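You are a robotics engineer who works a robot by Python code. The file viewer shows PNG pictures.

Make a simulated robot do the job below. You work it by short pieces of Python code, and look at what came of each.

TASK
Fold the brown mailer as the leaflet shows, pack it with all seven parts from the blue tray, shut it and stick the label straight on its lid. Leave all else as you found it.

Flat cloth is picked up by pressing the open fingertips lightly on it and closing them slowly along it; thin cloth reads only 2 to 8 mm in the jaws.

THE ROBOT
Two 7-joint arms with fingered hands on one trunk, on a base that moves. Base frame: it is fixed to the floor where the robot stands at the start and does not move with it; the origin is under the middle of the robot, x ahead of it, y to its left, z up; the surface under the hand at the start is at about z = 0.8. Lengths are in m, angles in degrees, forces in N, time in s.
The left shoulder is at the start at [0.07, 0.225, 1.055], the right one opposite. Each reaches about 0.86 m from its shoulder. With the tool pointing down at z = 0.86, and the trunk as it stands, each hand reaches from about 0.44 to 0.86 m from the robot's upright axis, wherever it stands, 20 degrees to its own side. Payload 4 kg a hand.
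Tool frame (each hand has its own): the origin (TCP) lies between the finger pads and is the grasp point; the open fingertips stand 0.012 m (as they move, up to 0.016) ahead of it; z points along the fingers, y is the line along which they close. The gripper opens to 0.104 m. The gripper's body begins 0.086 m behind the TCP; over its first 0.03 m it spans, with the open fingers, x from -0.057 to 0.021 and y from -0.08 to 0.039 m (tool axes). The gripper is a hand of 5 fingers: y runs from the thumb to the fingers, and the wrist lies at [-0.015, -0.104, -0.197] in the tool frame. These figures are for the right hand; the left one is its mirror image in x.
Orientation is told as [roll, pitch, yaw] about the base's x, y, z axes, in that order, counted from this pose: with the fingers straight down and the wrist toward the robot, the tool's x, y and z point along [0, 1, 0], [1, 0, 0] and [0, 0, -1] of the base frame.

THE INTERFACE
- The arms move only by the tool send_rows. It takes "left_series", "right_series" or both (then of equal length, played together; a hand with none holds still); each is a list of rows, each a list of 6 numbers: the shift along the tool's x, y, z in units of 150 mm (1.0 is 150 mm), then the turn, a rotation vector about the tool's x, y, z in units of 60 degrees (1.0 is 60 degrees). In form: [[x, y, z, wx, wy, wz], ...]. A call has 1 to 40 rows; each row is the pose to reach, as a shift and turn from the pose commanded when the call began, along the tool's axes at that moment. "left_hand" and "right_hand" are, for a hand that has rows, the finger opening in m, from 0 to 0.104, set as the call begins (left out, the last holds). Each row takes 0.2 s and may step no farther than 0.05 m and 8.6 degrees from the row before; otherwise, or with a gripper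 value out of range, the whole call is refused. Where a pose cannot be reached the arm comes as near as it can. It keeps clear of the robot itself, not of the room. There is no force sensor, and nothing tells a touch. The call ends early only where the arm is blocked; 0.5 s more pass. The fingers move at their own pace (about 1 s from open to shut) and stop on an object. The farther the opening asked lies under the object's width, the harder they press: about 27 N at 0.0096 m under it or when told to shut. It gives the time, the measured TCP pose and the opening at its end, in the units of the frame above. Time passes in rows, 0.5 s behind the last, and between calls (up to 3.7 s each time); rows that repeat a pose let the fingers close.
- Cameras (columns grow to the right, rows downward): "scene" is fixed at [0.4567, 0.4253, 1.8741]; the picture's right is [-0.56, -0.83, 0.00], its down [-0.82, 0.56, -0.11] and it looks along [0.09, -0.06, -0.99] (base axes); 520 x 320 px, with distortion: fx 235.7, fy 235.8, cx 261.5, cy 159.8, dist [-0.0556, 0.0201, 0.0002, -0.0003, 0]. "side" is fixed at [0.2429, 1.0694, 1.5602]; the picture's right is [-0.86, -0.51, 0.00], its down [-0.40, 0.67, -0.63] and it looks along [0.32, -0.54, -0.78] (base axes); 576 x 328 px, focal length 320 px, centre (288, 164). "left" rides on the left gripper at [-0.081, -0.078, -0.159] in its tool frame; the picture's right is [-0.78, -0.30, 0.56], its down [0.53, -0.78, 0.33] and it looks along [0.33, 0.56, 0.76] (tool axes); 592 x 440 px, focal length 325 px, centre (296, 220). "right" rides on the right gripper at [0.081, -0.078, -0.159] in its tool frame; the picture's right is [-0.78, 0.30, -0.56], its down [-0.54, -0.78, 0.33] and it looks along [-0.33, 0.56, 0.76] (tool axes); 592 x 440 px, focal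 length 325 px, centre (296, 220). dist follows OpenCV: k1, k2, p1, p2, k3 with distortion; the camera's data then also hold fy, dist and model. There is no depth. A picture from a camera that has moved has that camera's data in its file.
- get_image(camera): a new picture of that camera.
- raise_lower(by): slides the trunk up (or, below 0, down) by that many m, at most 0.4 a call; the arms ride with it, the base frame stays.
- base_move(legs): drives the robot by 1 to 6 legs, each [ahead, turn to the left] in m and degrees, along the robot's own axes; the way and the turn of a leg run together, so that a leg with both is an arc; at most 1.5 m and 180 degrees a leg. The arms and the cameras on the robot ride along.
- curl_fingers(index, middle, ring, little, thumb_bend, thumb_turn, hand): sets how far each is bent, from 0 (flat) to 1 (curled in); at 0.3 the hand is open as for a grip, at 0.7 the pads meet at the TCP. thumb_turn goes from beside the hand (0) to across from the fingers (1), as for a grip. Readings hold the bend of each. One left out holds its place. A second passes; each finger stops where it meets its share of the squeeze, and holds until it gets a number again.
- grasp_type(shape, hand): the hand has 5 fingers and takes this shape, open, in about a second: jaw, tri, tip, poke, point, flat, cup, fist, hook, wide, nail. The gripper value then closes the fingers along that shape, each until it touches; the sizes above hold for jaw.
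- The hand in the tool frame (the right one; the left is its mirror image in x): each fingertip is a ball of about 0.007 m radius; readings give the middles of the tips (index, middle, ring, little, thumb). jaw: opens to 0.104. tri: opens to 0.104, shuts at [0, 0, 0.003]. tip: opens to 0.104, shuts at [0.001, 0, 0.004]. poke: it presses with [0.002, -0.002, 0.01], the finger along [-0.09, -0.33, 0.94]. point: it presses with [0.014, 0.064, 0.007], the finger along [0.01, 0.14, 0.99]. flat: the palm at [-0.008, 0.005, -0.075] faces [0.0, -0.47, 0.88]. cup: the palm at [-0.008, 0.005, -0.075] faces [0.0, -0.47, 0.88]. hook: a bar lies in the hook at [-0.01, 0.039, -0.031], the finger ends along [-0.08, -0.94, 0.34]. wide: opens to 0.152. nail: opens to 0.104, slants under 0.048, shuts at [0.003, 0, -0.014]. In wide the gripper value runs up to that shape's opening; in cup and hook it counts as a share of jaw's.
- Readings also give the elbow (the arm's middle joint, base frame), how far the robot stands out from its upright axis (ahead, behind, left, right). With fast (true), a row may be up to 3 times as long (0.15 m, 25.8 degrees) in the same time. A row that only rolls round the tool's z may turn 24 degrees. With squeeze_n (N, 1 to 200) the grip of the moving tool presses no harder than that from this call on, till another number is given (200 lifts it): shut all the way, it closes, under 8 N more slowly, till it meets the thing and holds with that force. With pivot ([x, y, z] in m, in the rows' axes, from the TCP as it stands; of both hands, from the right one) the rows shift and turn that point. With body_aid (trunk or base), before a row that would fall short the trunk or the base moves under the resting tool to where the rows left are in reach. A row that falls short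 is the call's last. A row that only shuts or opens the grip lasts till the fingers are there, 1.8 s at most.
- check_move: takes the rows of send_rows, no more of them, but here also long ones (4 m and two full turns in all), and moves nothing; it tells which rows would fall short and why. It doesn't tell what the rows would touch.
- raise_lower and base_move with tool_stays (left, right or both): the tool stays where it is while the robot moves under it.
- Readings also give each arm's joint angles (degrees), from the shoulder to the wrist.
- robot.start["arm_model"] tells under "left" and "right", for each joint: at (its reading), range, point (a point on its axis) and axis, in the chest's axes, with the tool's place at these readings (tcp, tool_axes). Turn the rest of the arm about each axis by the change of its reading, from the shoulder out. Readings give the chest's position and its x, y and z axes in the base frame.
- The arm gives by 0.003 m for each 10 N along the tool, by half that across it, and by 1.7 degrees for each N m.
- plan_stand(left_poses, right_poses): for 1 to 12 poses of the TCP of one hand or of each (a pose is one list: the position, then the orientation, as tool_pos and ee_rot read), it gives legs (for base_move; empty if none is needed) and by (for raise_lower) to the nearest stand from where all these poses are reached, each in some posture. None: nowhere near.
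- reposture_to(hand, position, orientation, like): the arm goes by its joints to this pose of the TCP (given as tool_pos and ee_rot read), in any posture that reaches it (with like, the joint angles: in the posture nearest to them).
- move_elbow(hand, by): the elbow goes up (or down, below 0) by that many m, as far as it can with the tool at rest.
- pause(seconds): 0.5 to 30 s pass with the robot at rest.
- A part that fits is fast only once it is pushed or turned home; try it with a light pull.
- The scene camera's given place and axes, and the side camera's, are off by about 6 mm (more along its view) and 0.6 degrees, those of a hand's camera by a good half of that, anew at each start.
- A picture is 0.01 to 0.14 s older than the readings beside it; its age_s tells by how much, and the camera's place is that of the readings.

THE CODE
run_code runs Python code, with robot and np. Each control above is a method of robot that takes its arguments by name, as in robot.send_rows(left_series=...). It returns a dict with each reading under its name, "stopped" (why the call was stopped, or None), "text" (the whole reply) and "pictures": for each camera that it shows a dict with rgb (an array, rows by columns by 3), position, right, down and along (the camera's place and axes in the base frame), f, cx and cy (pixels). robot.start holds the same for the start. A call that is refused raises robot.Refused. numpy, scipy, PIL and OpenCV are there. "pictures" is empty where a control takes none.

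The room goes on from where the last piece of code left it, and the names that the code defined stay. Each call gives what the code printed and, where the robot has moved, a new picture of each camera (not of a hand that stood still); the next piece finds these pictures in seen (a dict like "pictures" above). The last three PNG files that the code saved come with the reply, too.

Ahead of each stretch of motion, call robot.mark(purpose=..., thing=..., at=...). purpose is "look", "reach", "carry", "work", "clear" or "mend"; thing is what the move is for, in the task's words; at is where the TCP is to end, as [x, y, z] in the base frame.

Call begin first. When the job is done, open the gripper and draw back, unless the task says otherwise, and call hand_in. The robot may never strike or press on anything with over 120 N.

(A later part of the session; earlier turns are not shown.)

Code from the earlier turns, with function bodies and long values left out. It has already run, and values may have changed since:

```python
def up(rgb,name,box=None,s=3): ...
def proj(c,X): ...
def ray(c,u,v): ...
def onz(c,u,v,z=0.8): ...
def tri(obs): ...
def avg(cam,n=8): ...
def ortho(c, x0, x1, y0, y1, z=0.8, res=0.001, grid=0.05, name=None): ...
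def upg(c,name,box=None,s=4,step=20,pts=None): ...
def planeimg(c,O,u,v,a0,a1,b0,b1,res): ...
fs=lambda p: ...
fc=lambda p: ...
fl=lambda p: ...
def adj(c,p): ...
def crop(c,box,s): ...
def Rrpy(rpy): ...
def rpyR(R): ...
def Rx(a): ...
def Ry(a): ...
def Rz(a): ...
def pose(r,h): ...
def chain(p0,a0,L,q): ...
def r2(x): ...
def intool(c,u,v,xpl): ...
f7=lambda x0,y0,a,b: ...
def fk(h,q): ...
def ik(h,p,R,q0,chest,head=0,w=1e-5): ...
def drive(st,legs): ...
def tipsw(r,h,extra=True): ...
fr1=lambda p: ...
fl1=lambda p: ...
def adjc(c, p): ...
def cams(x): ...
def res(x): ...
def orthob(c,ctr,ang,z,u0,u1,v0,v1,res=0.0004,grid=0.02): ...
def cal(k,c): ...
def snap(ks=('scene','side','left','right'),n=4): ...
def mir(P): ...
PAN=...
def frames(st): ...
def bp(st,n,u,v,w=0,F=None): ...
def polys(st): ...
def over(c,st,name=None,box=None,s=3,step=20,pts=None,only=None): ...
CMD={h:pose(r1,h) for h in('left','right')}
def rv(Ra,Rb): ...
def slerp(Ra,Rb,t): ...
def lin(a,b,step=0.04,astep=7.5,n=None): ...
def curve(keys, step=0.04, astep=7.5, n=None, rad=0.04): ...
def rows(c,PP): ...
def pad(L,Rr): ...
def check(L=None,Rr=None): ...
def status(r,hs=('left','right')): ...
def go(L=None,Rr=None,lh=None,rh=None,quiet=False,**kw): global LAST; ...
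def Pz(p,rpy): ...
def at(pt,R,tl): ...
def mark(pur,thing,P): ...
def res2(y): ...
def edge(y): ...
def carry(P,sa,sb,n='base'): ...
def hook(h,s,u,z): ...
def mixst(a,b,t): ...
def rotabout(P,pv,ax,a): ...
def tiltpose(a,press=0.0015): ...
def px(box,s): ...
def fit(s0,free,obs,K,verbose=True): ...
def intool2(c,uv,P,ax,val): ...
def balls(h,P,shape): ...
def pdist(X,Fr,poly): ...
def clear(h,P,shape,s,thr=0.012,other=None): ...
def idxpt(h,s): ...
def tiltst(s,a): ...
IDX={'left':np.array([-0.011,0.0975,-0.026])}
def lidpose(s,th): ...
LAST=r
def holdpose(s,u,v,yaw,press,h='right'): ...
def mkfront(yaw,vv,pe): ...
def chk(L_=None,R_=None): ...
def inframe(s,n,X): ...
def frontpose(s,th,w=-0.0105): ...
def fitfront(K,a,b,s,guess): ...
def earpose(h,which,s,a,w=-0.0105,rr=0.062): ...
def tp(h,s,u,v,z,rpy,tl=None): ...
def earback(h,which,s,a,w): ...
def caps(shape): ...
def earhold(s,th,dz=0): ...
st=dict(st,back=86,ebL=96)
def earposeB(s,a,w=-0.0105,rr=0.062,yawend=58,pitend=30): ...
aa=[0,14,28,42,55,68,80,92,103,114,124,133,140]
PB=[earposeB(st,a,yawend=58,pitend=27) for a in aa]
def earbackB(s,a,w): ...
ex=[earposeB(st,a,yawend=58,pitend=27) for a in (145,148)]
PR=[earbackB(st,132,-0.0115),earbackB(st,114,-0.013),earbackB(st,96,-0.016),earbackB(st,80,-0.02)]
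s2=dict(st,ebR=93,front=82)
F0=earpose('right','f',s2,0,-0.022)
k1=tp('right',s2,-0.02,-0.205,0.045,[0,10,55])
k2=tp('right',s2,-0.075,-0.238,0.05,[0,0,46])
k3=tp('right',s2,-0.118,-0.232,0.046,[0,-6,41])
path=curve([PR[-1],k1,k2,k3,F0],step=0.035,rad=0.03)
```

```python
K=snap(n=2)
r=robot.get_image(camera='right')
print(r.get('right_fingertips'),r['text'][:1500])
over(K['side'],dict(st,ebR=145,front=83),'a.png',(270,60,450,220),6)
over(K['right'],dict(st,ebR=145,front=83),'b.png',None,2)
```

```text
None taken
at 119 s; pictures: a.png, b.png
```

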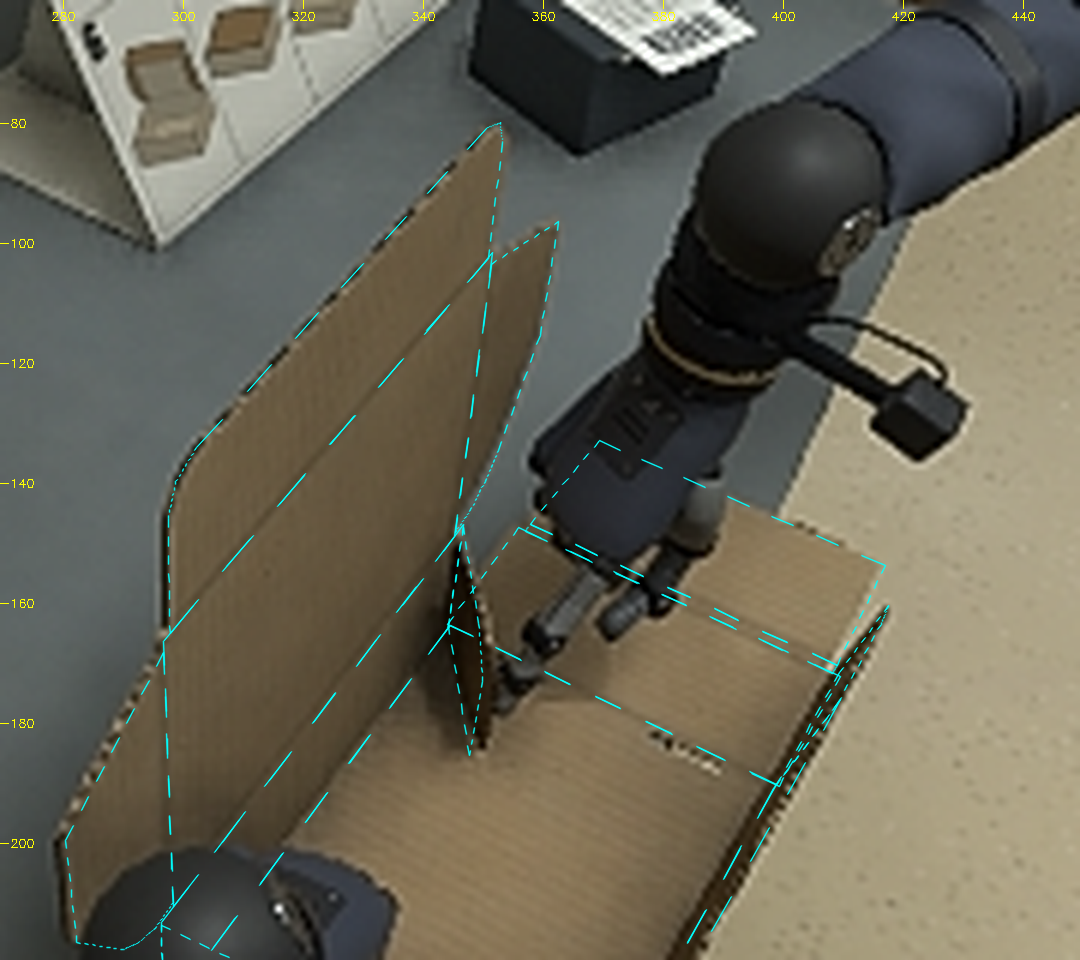

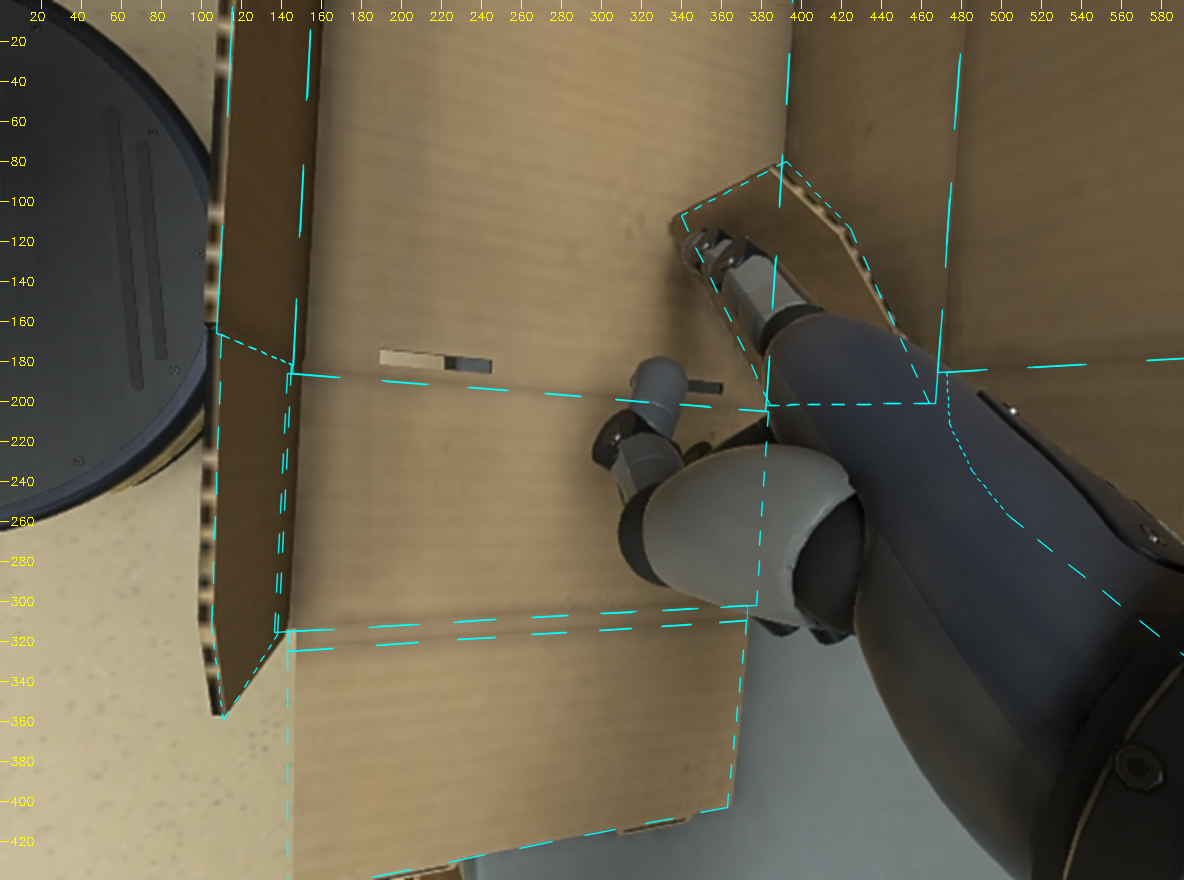

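```python
PR=[earbackB(st,128,-0.0115),earbackB(st,112,-0.013),earbackB(st,96,-0.016),earbackB(st,80,-0.02)]
s2=dict(st,ebR=96,front=83)
aa=[0,14,28,42,55,68,80,92,103,114,124,132,138]
fw=[84,86,88,88,88,88,87,86,85,84,83,82,82]
PF=[earpose('right','f',dict(s2,front=f_),a) for a,f_ in zip(aa,fw)]
for P,a,f_ in zip(PF,aa,fw): print(a,clear('right',P,'idx',dict(s2,efR=a-3,front=f_),0.012,('left',CMD['left'],'earhold')))
ok=chk(None,PR+path+PF)
if ok:
    mark('reach','front right ear of the mailer',F0)
    r=go(None,PR+path)
    K=snap(n=2)
    over(K['side'],s2,'a.png',(270,60,450,220),6)
    over(K['right'],s2,'b.png',None,2)
    over(K['left'],s2,'c.png',None,2)
```

```text
0 index-efR- -1
14 index-efR- -1
28 index-efR- -1
42 index-efR- -1
55 index-efR- -1
68 index-efR- -1
80 index-efR- -1
92 index-efR- -1
103 index-efR- -1
114 index-efR- -1
124 index-efR- -2
132 index-efR- -2
138 index-efR- -2
25 every row is in reach
l tcp [0.362  0.725  0.8187] [0.4, 5.6, -87.3] err mm [ 0.3 -1.5  7.7] deg [-1.4 -0.5  0.1] gap 0.0002 q [29.5, 24.7, -38.6, 94.8, 61.7, -82.8, -51.1] 
   tips [[-0.0069, 0.0099, 0.0008], [0.0102, 0.0506, 0.0033], [0.0275, 0.0529, -0.0005], [0.043, 0.0528, -0.0171], [0.001, -0.0034, -0.0002]]
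r tcp [0.1352 0.3586 0.8024] [-0.1, -8.7, 36.8] err mm [-1.4  3.1 -1.8] deg [ 0.3 -0.6  0.4] gap 0.0461 q [69.7, 90.9, -147.9, 135.2, -57.0, -31.0, 104.8] 
   tips [[0.0124, 0.096, -0.0241], [-0.0105, -0.0067, -0.0564], [-0.0246, -0.0102, -0.0633], [-0.036, -0.0093, -0.0669], [0.0161, 0.0357, -0.0339]]
t 122.4 stopped None chest [-0.1002, 0.6114, 1.2283]
at 122 s; pictures: scene, right, side, a.png, b.png, c.png
```

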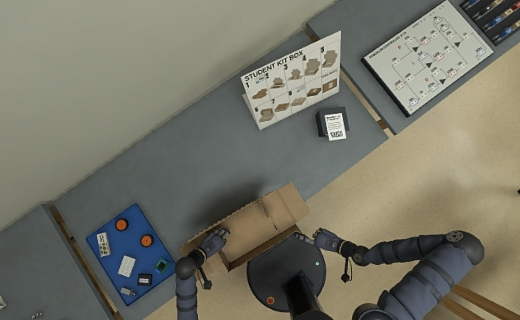

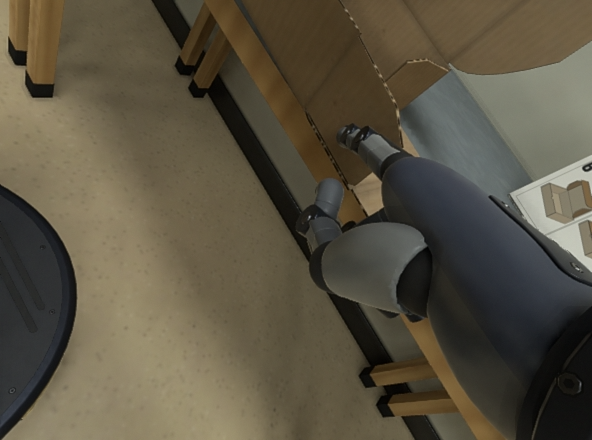

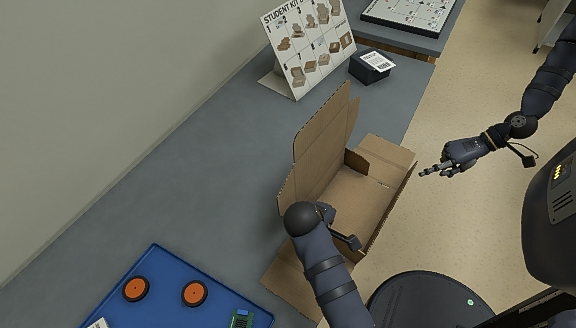

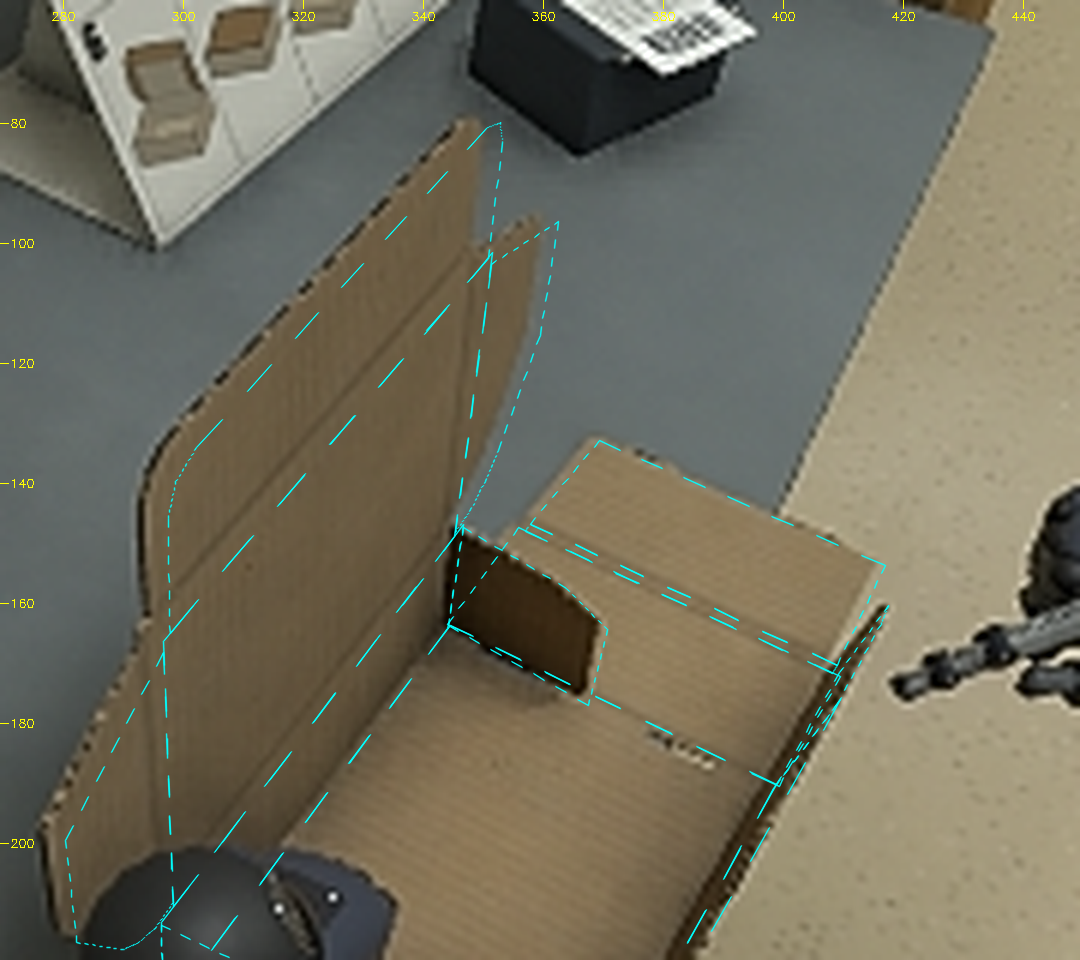

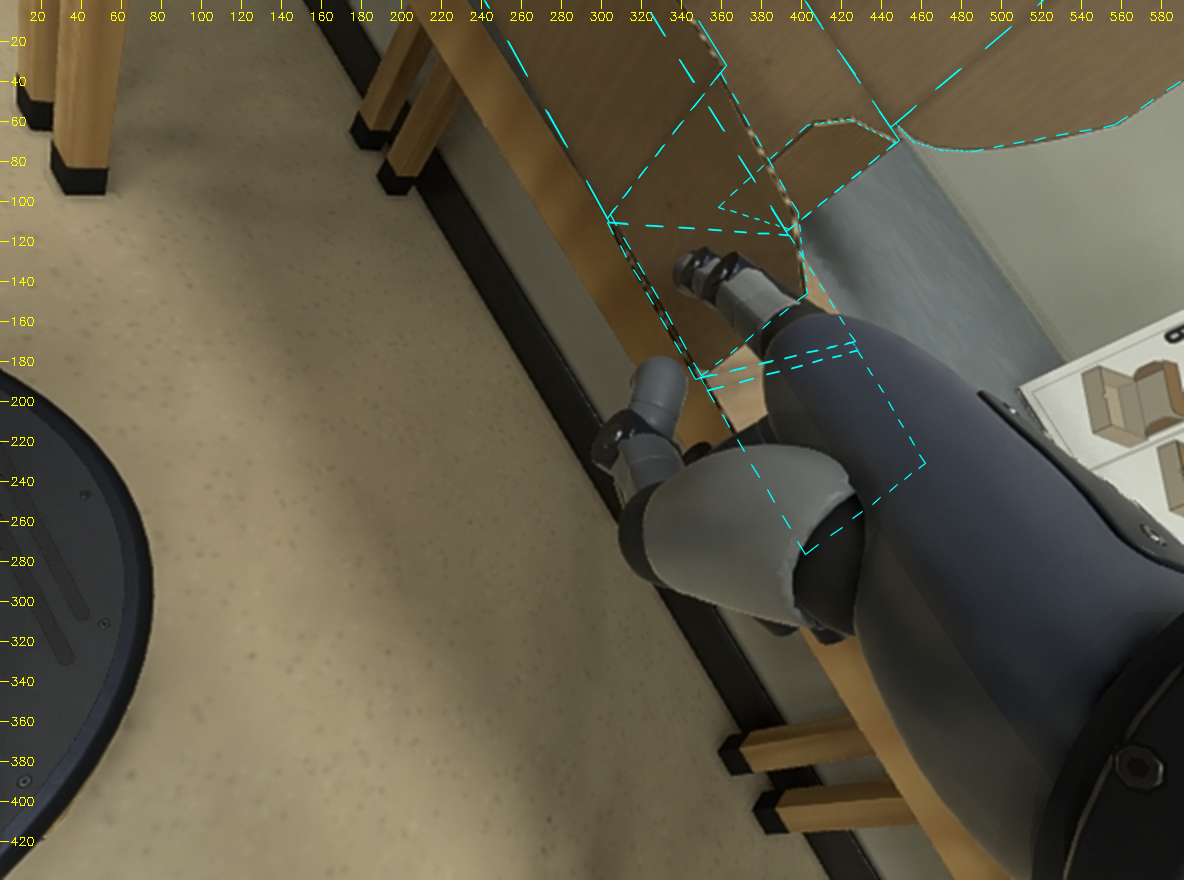

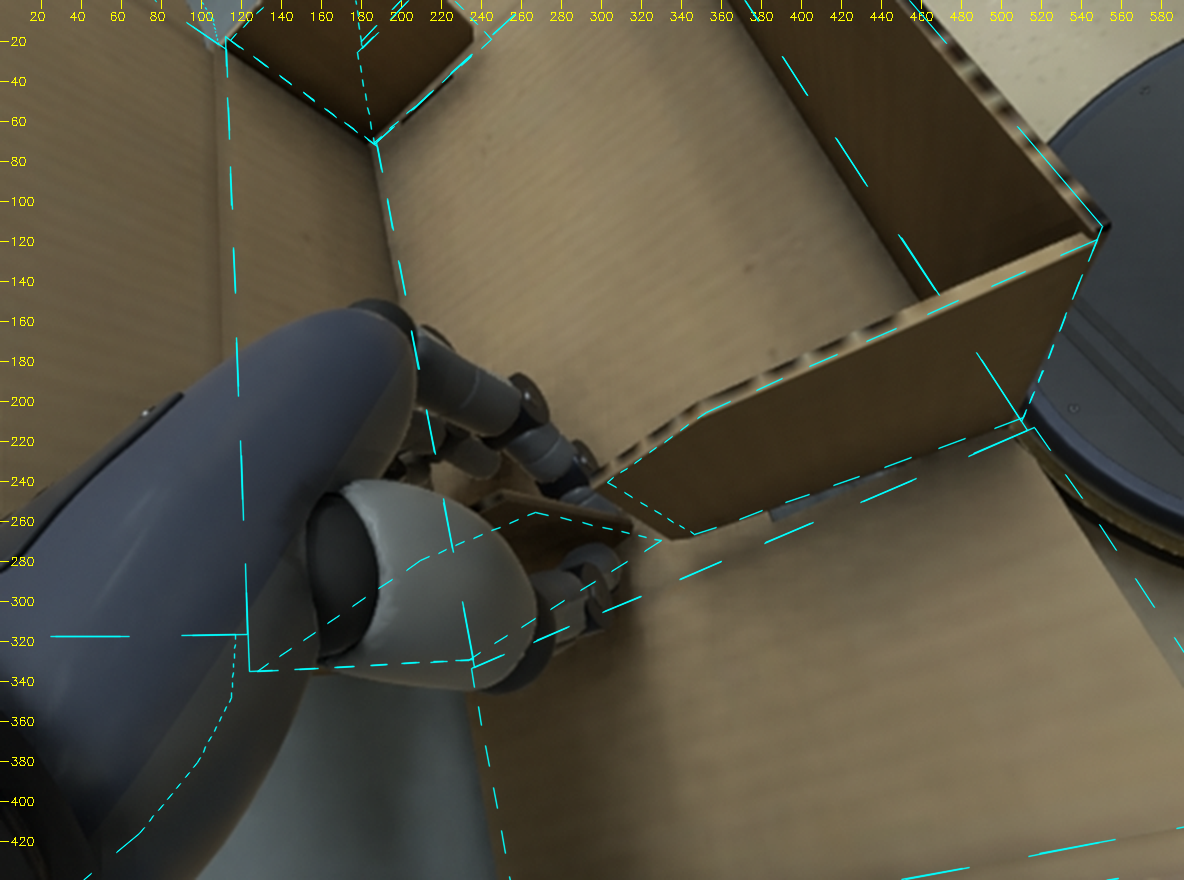

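```python
st.update(ebR=97,back=85.5,front=82)
if chk(None,PF):
    mark('work','front right ear of the mailer',PF[-1])
    r=go(None,PF)
    K=snap(n=2)
    s3=dict(st,efR=136,front=82)
    over(K['side'],s3,'a.png',(270,60,450,220),6)
    over(K['right'],s3,'b.png',None,2)
    over(K['left'],s3,'c.png',None,2)
```

```text
13 every row is in reach
l tcp [0.3638 0.7239 0.8197] [0.3, 5.6, -87.3] err mm [ 2.1 -2.6  8.7] deg [-1.4 -0.4  0.1] gap 0.0003 q [29.6, 24.7, -38.5, 95.1, 61.8, -83.2, -50.9] 
   tips [[-0.0069, 0.0099, 0.0008], [0.0102, 0.0506, 0.0033], [0.0275, 0.0529, -0.0005], [0.043, 0.0528, -0.0171], [0.0018, -0.002, 0.0]]
r tcp [0.3045 0.4169 0.8405] [-0.7, 20.5, 94.0] err mm [1.4 0.5 0. ] deg [ 0.3 -0.6  0.1] gap 0.0481 q [57.7, 58.1, -82.4, 115.8, 75.0, -65.5, -35.4] 
   tips [[0.0085, 0.099, -0.0277], [-0.0105, -0.0067, -0.0564], [-0.0246, -0.0102, -0.0633], [-0.036, -0.0093, -0.0669], [0.0161, 0.0357, -0.0339]]
t 125.9 stopped None chest [-0.0998, 0.6126, 1.2254]
at 126 s; pictures: scene, right, side, a.png, b.png, c.png
```

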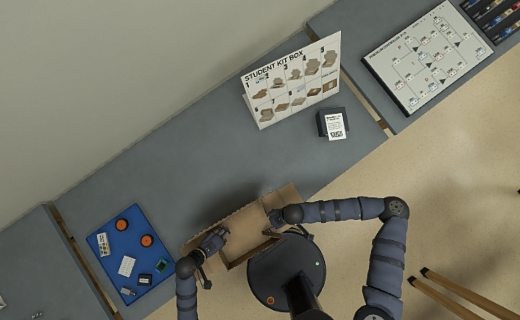

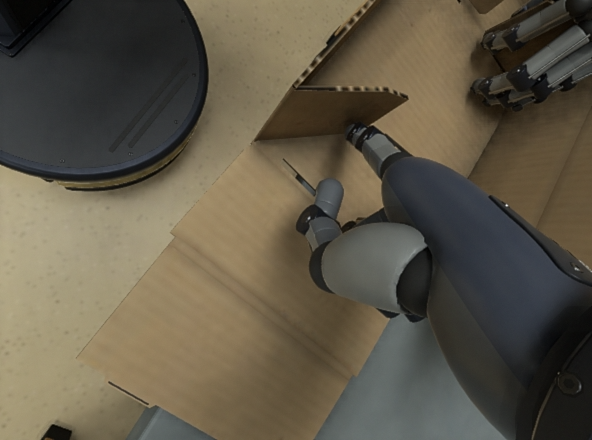

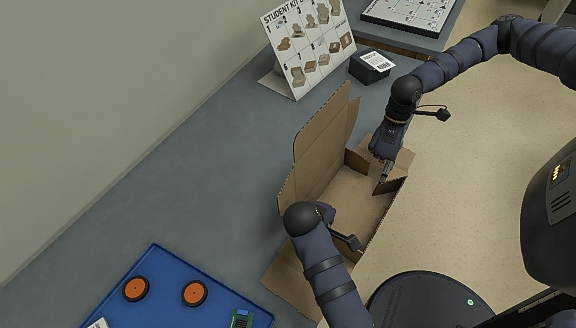

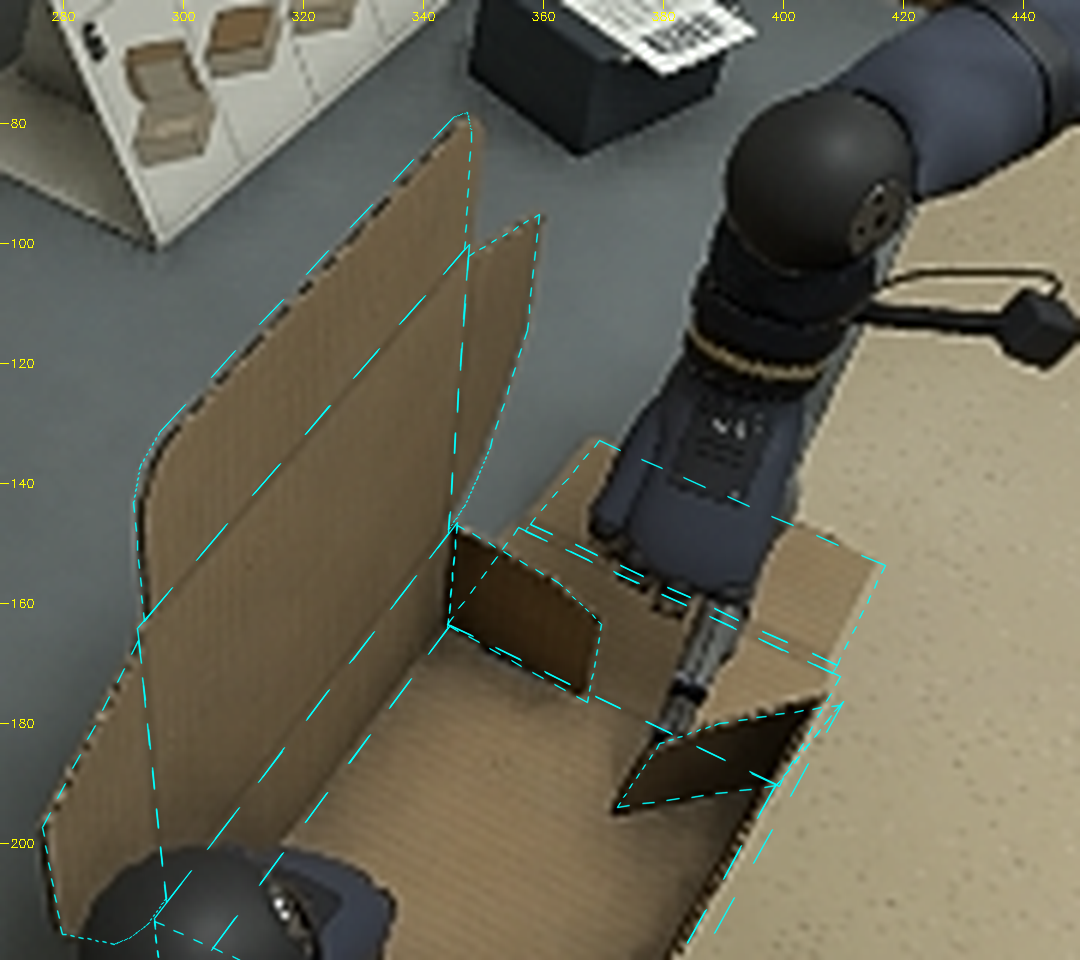

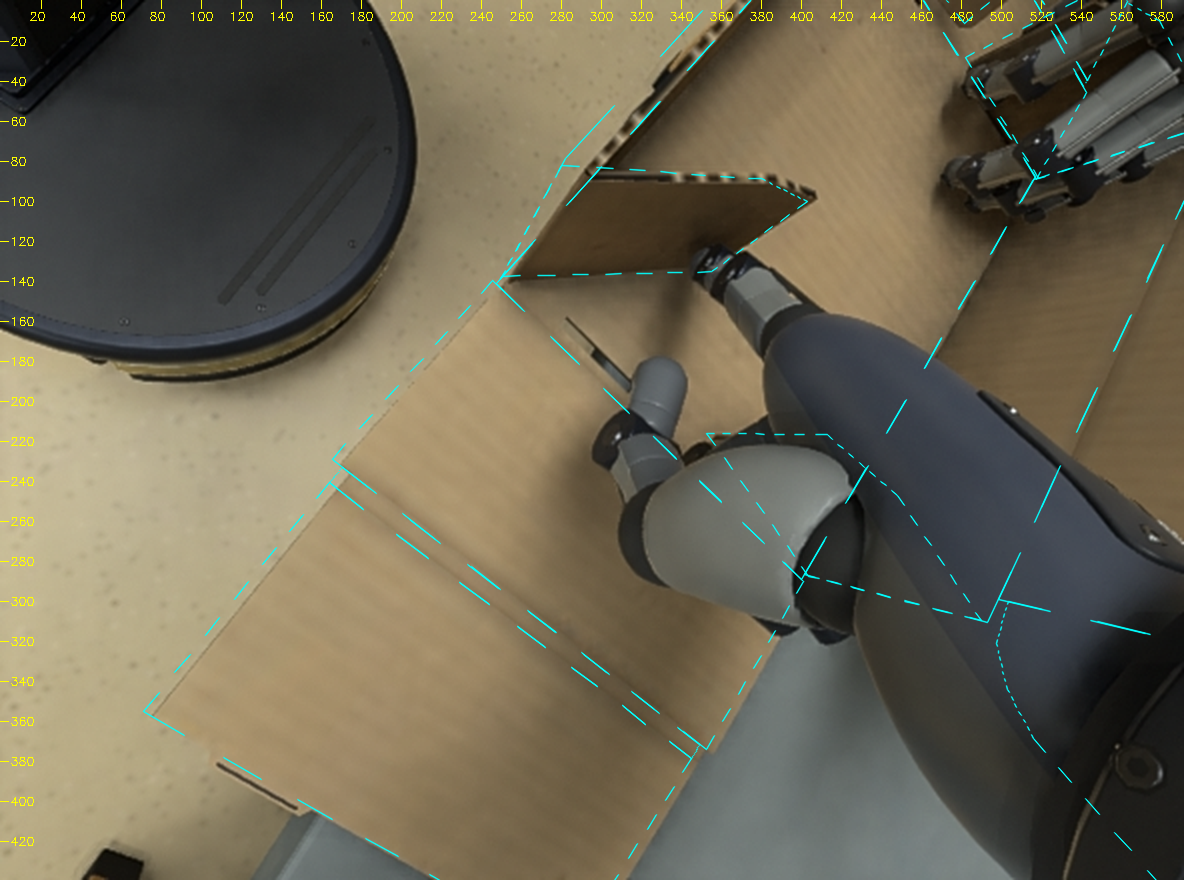

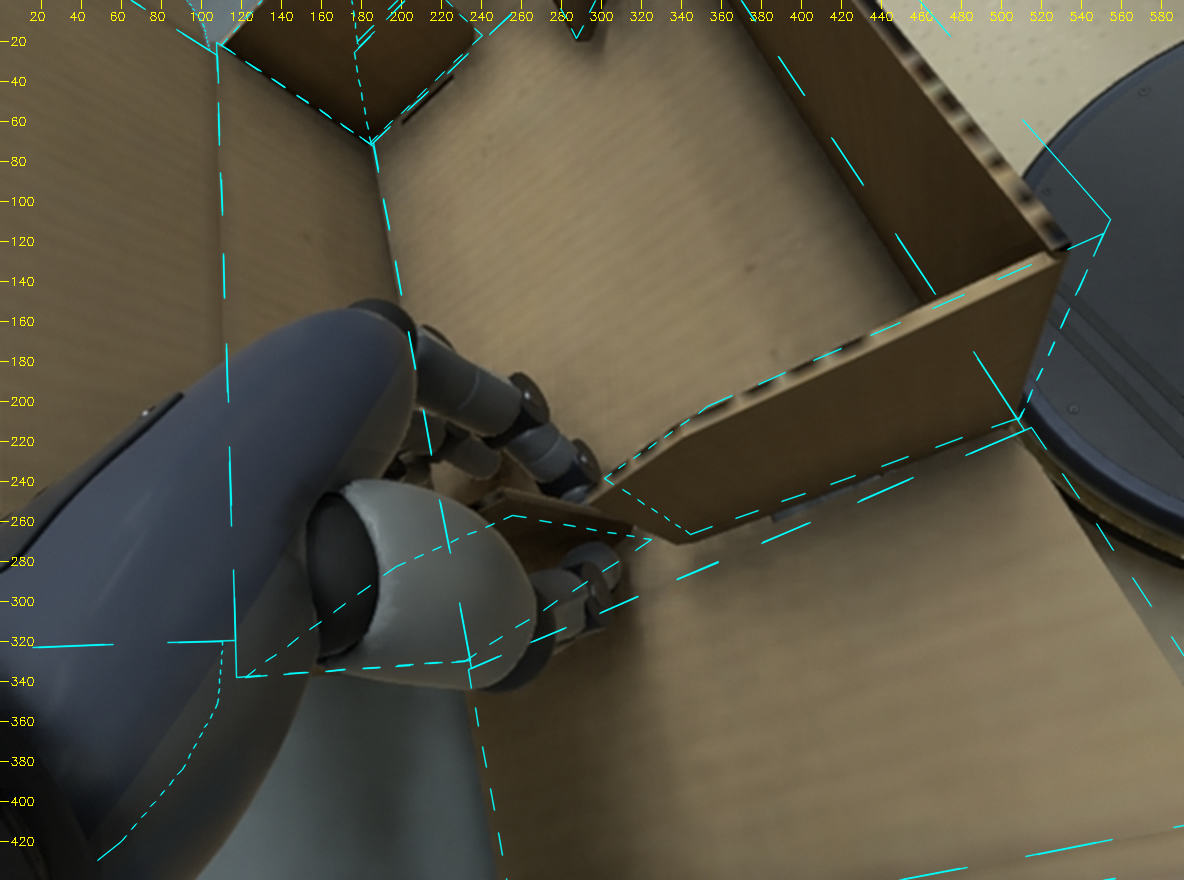

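```python
for o in (0.104,0.06,0.008):
    print(o)
    for c in caps(o): print('  ',c[0],np.round(c[1],3),np.round(c[2],3),c[3])
print({k:(v['range']) for k,v in robot.start['arm_model']['right'].items() if isinstance(v,dict)} if isinstance(robot.start['arm_model']['right'],dict) else '')
print(robot.start['arm_model']['right'])
```

```text
0.104
   palm [ 0.    -0.045 -0.125] [ 0.006  0.018 -0.085] 0.02
   palm [-0.015 -0.045 -0.125] [-0.015  0.018 -0.087] 0.022
   palm [-0.03  -0.045 -0.125] [-0.042  0.008 -0.088] 0.018
   wrist [-0.015 -0.056 -0.134] [-0.015 -0.09  -0.178] 0.04
   wrist [-0.015 -0.104 -0.197] [-0.015 -0.104 -0.198] 0.052
   cam [ 0.086 -0.086 -0.17 ] [ 0.086 -0.086 -0.171] 0.026
   cam [ 0.086 -0.086 -0.17 ] [ 0.   -0.07 -0.15] 0.01
   index [ 0.011  0.026 -0.08 ] [ 0.009  0.046 -0.036] 0.0095
   index [ 0.009  0.046 -0.036] [ 0.007  0.055 -0.013] 0.008
   index [ 0.007  0.055 -0.013] [0.006 0.059 0.003] 0.007
   middle [-0.011  0.026 -0.08 ] [-0.011  0.063 -0.042] 0.0095
   middle [-0.011  0.063 -0.042] [-0.011  0.065 -0.012] 0.008
   middle [-0.011  0.065 -0.012] [-0.011  0.059  0.004] 0.007
   ring [-0.034  0.022 -0.083] [-0.031  0.06  -0.046] 0.0095
   ring [-0.031  0.06  -0.046] [-0.029  0.064 -0.016] 0.008
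   ring [-0.029  0.064 -0.016] [-0.028  0.06   0.   ] 0.007
   little [-0.049  0.012 -0.085] [-0.046  0.045 -0.055] 0.009
   little [-0.046  0.045 -0.055] [-0.043  0.057 -0.019] 0.0075
   thumb [ 0.    -0.024 -0.086] [ 0.    -0.042 -0.048] 0.016
   thumb [ 0.    -0.042 -0.048] [ 0.    -0.052 -0.017] 0.01
   thumb [ 0.    -0.052 -0.017] [ 0.    -0.06   0.002] 0.008
0.06
   palm [ 0.    -0.045 -0.125] [ 0.006  0.018 -0.085] 0.02
   palm [-0.015 -0.045 -0.125] [-0.015  0.018 -0.087] 0.022
   palm [-0.03  -0.045 -0.125] [-0.042  0.008 -0.088] 0.018
   wrist [-0.015 -0.056 -0.134] [-0.015 -0.09  -0.178] 0.04
   wrist [-0.015 -0.104 -0.197] [-0.015 -0.104 -0.198] 0.052
   cam [ 0.086 -0.086 -0.17 ] [ 0.086 -0.086 -0.171] 0.026
   cam [ 0.086 -0.086 -0.17 ] [ 0.   -0.07 -0.15] 0.01
   index [ 0.011  0.026 -0.08 ] [ 0.009  0.036 -0.033] 0.0095
   index [ 0.009  0.036 -0.033] [ 0.007  0.037 -0.009] 0.008
   index [ 0.007  0.037 -0.009] [0.006 0.037 0.007] 0.007
   middle [-0.011  0.026 -0.08 ] [-0.011  0.05  -0.035] 0.0095
   middle [-0.011  0.05  -0.035] [-0.011  0.046 -0.006] 0.008
   middle [-0.011  0.046 -0.006] [-0.011  0.037  0.008] 0.007
   ring [-0.034  0.022 -0.083] [-0.031  0.049 -0.039] 0.0095
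   ring [-0.031  0.049 -0.039] [-0.029  0.045 -0.01 ] 0.008
   ring [-0.029  0.045 -0.01 ] [-0.028  0.038  0.004] 0.007
   little [-0.049  0.012 -0.085] [-0.046  0.035 -0.048] 0.009
   little [-0.046  0.035 -0.048] [-0.043  0.037 -0.012] 0.0075
   thumb [ 0.    -0.024 -0.086] [ 0.    -0.037 -0.044] 0.016
   thumb [ 0.    -0.037 -0.044] [ 0.    -0.039 -0.013] 0.01
   thumb [ 0.    -0.039 -0.013] [ 0.    -0.038  0.006] 0.008
0.008
   palm [ 0.    -0.045 -0.125] [ 0.006  0.018 -0.085] 0.02
   palm [-0.015 -0.045 -0.125] [-0.015  0.018 -0.087] 0.022
   palm [-0.03  -0.045 -0.125] [-0.042  0.008 -0.088] 0.018
   wrist [-0.015 -0.056 -0.134] [-0.015 -0.09  -0.178] 0.04
   wrist [-0.015 -0.104 -0.197] [-0.015 -0.104 -0.198] 0.052
   cam [ 0.086 -0.086 -0.17 ] [ 0.086 -0.086 -0.171] 0.026
   cam [ 0.086 -0.086 -0.17 ] [ 0.   -0.07 -0.15] 0.01
   index [ 0.011  0.026 -0.08 ] [ 0.009  0.024 -0.032] 0.0095
   index [ 0.009  0.024 -0.032] [ 0.007  0.016 -0.009] 0.008
   index [ 0.007  0.016 -0.009] [0.006 0.011 0.005] 0.007
   middle [-0.011  0.026 -0.08 ] [-0.011  0.035 -0.03 ] 0.0095
   middle [-0.011  0.035 -0.03 ] [-0.011  0.023 -0.006] 0.008
   middle [-0.011  0.023 -0.006] [-0.011  0.011  0.005] 0.007
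   ring [-0.034  0.022 -0.083] [-0.031  0.035 -0.034] 0.0095
   ring [-0.031  0.035 -0.034] [-0.029  0.023 -0.009] 0.008
   ring [-0.029  0.023 -0.009] [-0.027  0.012  0.001] 0.007
   little [-0.049  0.012 -0.085] [-0.046  0.024 -0.043] 0.009
   little [-0.046  0.024 -0.043] [-0.042  0.014 -0.011] 0.0075
   thumb [ 0.    -0.024 -0.086] [ 0.    -0.031 -0.042] 0.016
   thumb [ 0.    -0.031 -0.042] [ 0.    -0.024 -0.013] 0.01
   thumb [ 0.    -0.024 -0.013] [ 0.    -0.012  0.004] 0.008
{}
{'at': [63.27, -5.16, -33.99, 84.97, 11.04, -109.4, 36.57], 'range': [[-66.0, 170.0], [-23.0, 147.0], [-147.0, 147.0], [2.0, 144.0], [-164.0, 164.0], [-115.0, 115.0], [-172.0, 172.0]], 'point': [[0.0699, -0.1552, 0.0], [0.0699, -0.2252, 0.0], [0.1579, -0.2163, -0.0443], [0.37, -0.1844, -0.1325], [0.4273, -0.1278, -0.0712], [0.5125, -0.0092, 0.0808], [0.5457, -0.0092, 0.0369]], 'axis': [[0.0, -1.0, -0.0002], [-0.4497, 0.0002, -0.8932], [0.8896, 0.09, -0.4479], [0.318, -0.8259, 0.4656], [0.4046, 0.5624, 0.7211], [0.4763, -0.8028, 0.3588], [0.6019, 0.0001, -0.7986]], 'slides': [False, False, False, False, False, False, False], 'tcp': [0.617, 0.0058, -0.1164], 'tool_axes': [[-0.0005, 1.0, -0.0002], [1.0, 0.0005, 0.0001], [0.0001, -0.0002, -1.0]]}
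at 126 s; pictures: none, as the robot has not moved
```

```python
st.update(x=st['x']+0.0017,front=87,efR=93,back=86)
def tipof(h,o,name='middle'):
    c=[c for c in caps(o) if c[0]==name][-1];p=np.array(c[2],float)
    return p*np.array([1 if h=='right' else -1,1,1])
def sidepose(h,s,u,d,z,yaw,pit,o):
    sg=1 if h=='left' else -1
    return at(bp(s,'base',u,sg*(0.1325+d),z),Rrpy([0,pit,s['yaw']-sg*yaw]),tipof(h,o))
PRf=[earback('right','f',st,a,w) for a,w in ((128,-0.0115),(112,-0.013),(96,-0.016),(80,-0.02))]
k1=tp('right',st,-0.035,-0.20,0.06,[0,6,84])
A_=PRf+lin(PRf[-1],k1,n=2)
for P,a in zip(A_,[126,110,95,93,93,93]): print(inframe(st,'base',P[0]+P[1]@IDX['right']).round(3),rpyR(P[1]).round(0),clear('right',P,'idx',dict(st,efR=a),0.012))
E0=sidepose('right',st,-0.108,0.145,-0.028,40,-70,0.104)
E1=sidepose('right',st,-0.062,0.113,-0.028,40,-70,0.104)
k2=sidepose('right',st,-0.085,0.13,0.075,60,-25,0.104)
k3=sidepose('right',st,-0.125,0.155,0.01,44,-60,0.104)
B_=curve([k1,k2,k3,E0,E1],step=0.04,rad=0.03)
for P in B_: print(inframe(st,'base',P[0]+P[1]@tipof('right',0.104)).round(3),rpyR(P[1]).round(0),clear('right',P,0.104,st,0.015),'|',clear('right',P,'idx',st,0.015))
chk(None,A_+B_)
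q=np.array(LAST['right_joint angles']);ch=np.array(LAST['chest position'])
for P in B_[::2]+[B_[-1]]:
    q,e,el=ik('right',P[0],P[1],q,ch,2.9);print(q.round(0),round(e,4),el.round(2))
```

```text
[-0.032 -0.101  0.023] [ 0. 19. 91.] index-efR- 0
[-0.025 -0.119  0.023] [ 0. 17. 87.] index-efR- 2
[-0.024 -0.139  0.023] [ 0. 17. 87.] index-efR- 7
[-0.03  -0.16   0.023] [ 0. 17. 87.] 
[-0.032 -0.18   0.042] [-0. 11. 83.] 
[-0.035 -0.2    0.06 ] [ 0.  6. 80.] 
[-0.03  -0.245  0.042] [-1.  0. 76.]  | 
[-0.042 -0.248  0.05 ] [-2. -6. 71.]  | 
[-0.055 -0.251  0.058] [ -2. -12.  67.]  | 
[-0.068 -0.256  0.065] [ -1. -18.  62.]  | 
[-0.079 -0.26   0.068] [ -1. -24.  58.]  | 
[-0.089 -0.265  0.064] [ -1. -31.  55.]  | 
[-0.097 -0.27   0.054] [ -1. -37.  52.]  | 
[-0.105 -0.275  0.041] [ -2. -44.  49.]  | 
[-0.113 -0.28   0.028] [ -2. -51.  46.]  | 
[-0.119 -0.284  0.013] [ -1. -58.  42.]  | 
[-0.117 -0.283 -0.008] [ -0. -65.  39.]  | 
[-0.094 -0.268 -0.027] [ -0. -70.  37.] ring-innR- 12 | 
[-0.062 -0.246 -0.028] [  0. -70.  36.] middle-innR- 2, ring-innR- -1, little-innR- 12 | index-innR+ 9
19 every row is in reach
[ 52.  89. -86. 116. 111. -36. -68.] 0.0 [0.02 0.06 1.21]
[  57.   97. -102.  120.  145.  -24. -101.] 0.0 [-0.02  0.06  1.23]
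[  96.  110. -145.  119.  162.  -29. -123.] 0.0001 [-0.1   0.07  1.2 ]
[  96.  119. -145.  119.  162.  -33. -126.] 0.0506 [-0.15  0.09  1.19]
[  98.  128. -145.  118.  162.  -40. -127.] 0.1085 [-0.2   0.12  1.18]
[ 122.  145. -145.  103.  141.  -64. -111.] 0.159 [-0.22  0.18  1.07]
[ 126.  145. -145.  107.  135.  -59. -103.] 0.2095 [-0.21  0.18  1.06]
[ 126.  145. -145.  107.  135.  -59. -103.] 0.2095 [-0.21  0.18  1.06]
at 126 s; pictures: scene, side
```

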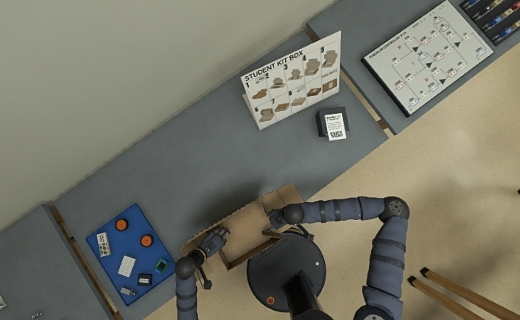

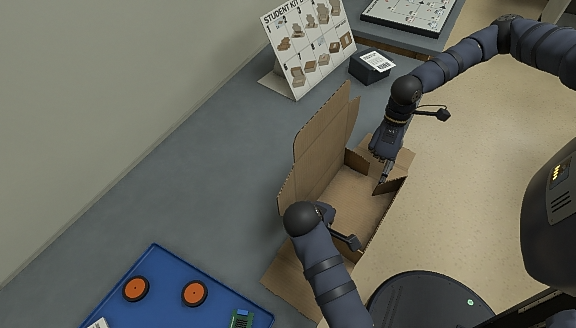

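```python
def sst(s,h,th,phi):
    c='L' if h=='left' else 'R'
    return dict(s,**{'out'+c:th,'stp'+c:phi/2,'inn'+c:phi/2})
def rolltip(h,s,th,phi,r,u,w=-0.0095):
    sg=1 if h=='left' else -1;c='L' if sg>0 else 'R'
    return inframe(s,'base',bp(sst(s,h,th,phi),'inn'+c,u,sg*(0.217+r),w))
def rollpose(h,s,phi,r,o,u=-0.012,pit=None,dth=0.0095,th=90):
    sg=1 if h=='left' else -1
    T=rolltip(h,s,th,phi,r,u);d=sg*T[1]-0.1325
    if pit is None:
        dv=tipof(h,o)-tipof(h,o,'thumb');D=np.hypot(dv[1],dv[2]);a0=np.degrees(np.arctan2(dv[2],dv[1]))
        pit=-np.degrees(np.arccos(min(1,(dth-d)/D)))-a0
    return sidepose(h,s,u,d,T[2],90,pit,o)
def liftpose(h,s,psi,o=0.104,u0=-0.062):
    R_=np.interp(psi,[-14,0,60,100],[0.1165,0.116,0.122,0.128])
    yaw=np.interp(psi,[-14,0,30,60,85],[40,44,62,80,90]);pit=np.interp(psi,[-14,30,60,85,100],[-70,-62,-52,-44,-40]);u=np.interp(psi,[45,70,100],[u0,-0.045,-0.015])
    return sidepose(h,s,u,R_*np.cos(np.radians(psi)),R_*np.sin(np.radians(psi)),yaw,pit,o)
def settle(h,P,o,s):
    # panel angles at which the hand just touches: outer first (to 90), the top creases bending along
    c='L' if h=='left' else 'R';N,X,Rd=balls(h,P,o)
    for t in np.arange(0,270,1.0):
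        th=min(t,90);phi=min(th,45)/45*30+max(0,t-90)
        F=frames(sst(s,h,th,phi));ok=True
        for n in ('inn'+c,'out'+c):
            d,L=pdist(X,F[n],PAN[n][3]);k=np.array([x!='thumb' for x in N])
            ins=(abs(L[:,0])<0.083)&(abs(L[:,1])>(0.217 if n[0]=='i' else 0.1325))&(abs(L[:,1])<(0.293 if n[0]=='i' else 0.211))
            if ((d-Rd)[k]<-0.0005).any() or (n[0]=='i' and t<150 and (ins&(L[:,2]>0)).any()): ok=False
        if ok: return th,phi
    return None
C_=[liftpose('right',st,p) for p in (-5,5,16,28,40,52,63,74,85,95)]
for P in C_:
    z=settle('right',P,0.104,st)
    print(inframe(st,'base',P[0]+P[1]@tipof('right',0.104)).round(3),rpyR(P[1]).round(0),z,clear('right',P,0.104,sst(st,'right',*z),0.012,('left',CMD['left'],'earhold')))
for phi,r_,o,pit in [(40,0.05,0.052,-40),(55,0.048,0.052,-38),(72,0.047,0.052,-34),(90,0.047,0.052,None),(105,0.048,0.052,None),(120,0.052,0.052,None),(130,0.047,0.038,None),(140,0.047,0.038,None),(160,0.043,0.02,None),(180,0.042,0.008,0)]:
    P=rollpose('right',st,phi,r_,o,pit=pit)
    print(phi,inframe(st,'base',P[0]+P[1]@tipof('right',o)).round(3),'thumb',inframe(st,'base',P[0]+P[1]@tipof('right',o,'thumb')).round(3),rpyR(P[1]).round(0),clear('right',P,o,sst(st,'right',90,phi),0.008,('left',CMD['left'],'earhold')))
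chk(None,A_+B_+C_+[rollpose('right',st,55,0.048,0.052,pit=-38),rollpose('right',st,90,0.047,0.052),rollpose('right',st,120,0.052,0.052),rollpose('right',st,180,0.042,0.008,pit=0)])
print(robot.check_move(right_series=rows(CMD['right'],A_+B_))['text'])
```

```text
[-0.062 -0.248 -0.01 ] [  0. -68.  39.] (np.float64(6.0), np.float64(4.0)) middle-innR- 1, ring-innR- 2
[-0.062 -0.249  0.01 ] [  0. -67.  43.] (np.float64(13.0), np.float64(8.666666666666666)) index-innR- 8, middle-innR- 2, ring-innR- 8
[-0.062 -0.246  0.032] [  0. -65.  50.] (np.float64(20.0), np.float64(13.333333333333332)) index-innR- 2, middle-innR- 1, ring-innR- 8
[-0.062 -0.237  0.056] [  0. -62.  57.] (np.float64(30.0), np.float64(20.0)) index-innR- 2, middle-innR- 6
[-0.062 -0.224  0.077] [  0. -59.  64.] (np.float64(39.0), np.float64(26.0)) index-innR- 1, middle-innR- 6
[-0.057 -0.207  0.096] [  0. -55.  72.] (np.float64(48.0), 30.0) index-innR- -0, middle-innR- 3, ring-innR- 9
[-0.05  -0.188  0.109] [  0. -51.  78.] (np.float64(58.0), 30.0) index-innR- 0, middle-innR- 2, ring-innR- 7
[-0.041 -0.167  0.119] [ -0. -48.  82.] (np.float64(68.0), 30.0) index-innR- 0, middle-innR- 1, ring-innR- 5
[-0.03  -0.144  0.125] [  0. -44.  86.] (np.float64(79.0), 30.0) index-innR- 2, middle-innR- 1, ring-innR- 4
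[-0.02  -0.121  0.127] [  0. -41.  86.] (np.float64(88.0), 30.0) index-innR- 1, middle-innR- -0, ring-innR- 3
40 [-0.012 -0.106  0.128] thumb [-0.023 -0.158  0.087] [  0. -40.  86.] index-innR- 1, middle-innR- 0, ring-innR- 4
55 [-0.012 -0.096  0.119] thumb [-0.023 -0.15   0.079] [  0. -38.  86.] thumb-outR- 7, thumb-stpR- 7, index-innR- 1, middle-innR- 0, ring-innR- 5
72 [-0.012 -0.087  0.107] thumb [-0.023 -0.144  0.071] [  0. -34.  86.] thumb-efR- 7, thumb-outR- 1, thumb-stpR- 4, index-innR- 1, middle-innR- 0, ring-innR- 5
90 [-0.012 -0.081  0.092] thumb [-0.023 -0.142  0.064] [  0. -26.  86.] thumb-efR- 5, thumb-outR- -0, thumb-stpR- 7, index-innR- 1, middle-innR- 0, ring-innR- 4
105 [-0.012 -0.079  0.079] thumb [-0.023 -0.142  0.056] [  0. -21.  86.] thumb-efR- 5, thumb-outR- -1, index-innR- 1, middle-innR- 0, ring-innR- 4
120 [-0.012 -0.078  0.064] thumb [-0.023 -0.142  0.046] [  0. -17.  86.] thumb-efR- 5, thumb-outR- -0, index-innR- 1, middle-innR- 0, ring-innR- 4
130 [-0.012 -0.085  0.058] thumb [-0.023 -0.138  0.058] [ 0. -1. 86.] thumb-efR- 1, thumb-outR- -4, thumb-stpR- 1, index-innR- 1, middle-innR- 0, ring-innR- 4, thumb-innR+ 7
140 [-0.012 -0.089  0.051] thumb [-0.023 -0.142  0.044] [-0. -9. 86.] thumb-efR- 5, thumb-outR- -0, index-innR- 1, middle-innR- 1, ring-innR- 3
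160 [-0.012 -0.103  0.042] thumb [-0.023 -0.138  0.042] [ 0. -2. 86.] thumb-efR- 1, thumb-outR- -4, thumb-stpR- 7, index-innR- 1, middle-innR- 0, ring-innR- 3, little-innR- 7
180 [-0.012 -0.117  0.036] thumb [-0.023 -0.14   0.038] [ 0.  0. 86.] ring-ebR+ -1, little-ebR+ -1, index-efR+ 3, middle-efR+ 2, ring-efR+ 8, thumb-efR- 3, thumb-outR- -2, index-innR- 0, middle-innR- 0, ring-innR- 1, little-innR- 3, thumb-innR+ 6
33 every row is in reach
every row is in reach
right fingertips at the last pose, as now bent (base frame): [[0.23, 0.367, 0.827], [0.191, 0.317, 0.735], [0.194, 0.302, 0.735], [0.199, 0.29, 0.737], [0.205, 0.359, 0.768]]
at 126 s; pictures: scene, side
```

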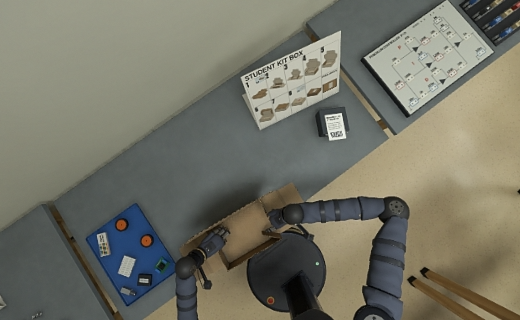

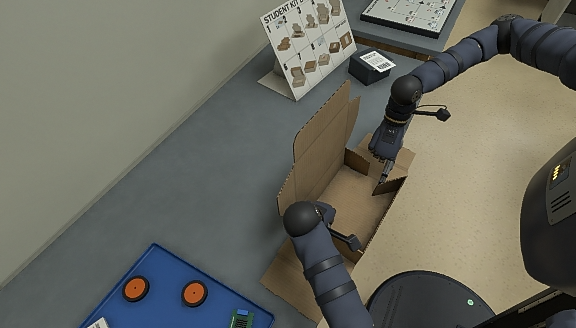

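```python
mark('clear','front right ear of the mailer',A_[-1])
r=go(None,A_,quiet=True)
mark('reach','right side wall of the mailer',B_[-2])
r=go(None,B_[:-1],rh=0.104)
K=snap(n=2)
over(K['side'],st,'a.png',(270,60,480,220),5)
over(K['right'],st,'b.png',None,2)
over(K['left'],st,'c.png',None,2)
```

```text
l tcp [0.3638 0.7241 0.8196] [0.3, 5.5, -87.3] err mm [ 2.1 -2.4  8.6] deg [-1.5 -0.4  0.1] gap 0.0004 q [29.7, 24.7, -38.4, 95.2, 61.9, -83.2, -50.8] 
   tips [[-0.0069, 0.0099, 0.0008], [0.0102, 0.0506, 0.0033], [0.0275, 0.0529, -0.0005], [0.043, 0.0528, -0.0171], [0.0018, -0.002, 0.0]]
r tcp [0.1978 0.3385 0.7235] [0.3, -70.2, 36.5] err mm [ 2.3  1.6 -0.5] deg [ 0.4 -0.3  0.3] gap 0.0962 q [-24.3, 9.0, 26.1, 61.3, 139.3, -90.8, -136.8] 
   tips [[0.0063, 0.058, 0.003], [-0.0106, 0.0588, 0.0041], [-0.0282, 0.06, -0.0003], [-0.0434, 0.0571, -0.0191], [0.0014, -0.0588, 0.0023]]
t 133.1 stopped None chest [-0.1004, 0.6119, 1.2246]
at 133 s; pictures: scene, right, side, a.png, b.png, c.png
```

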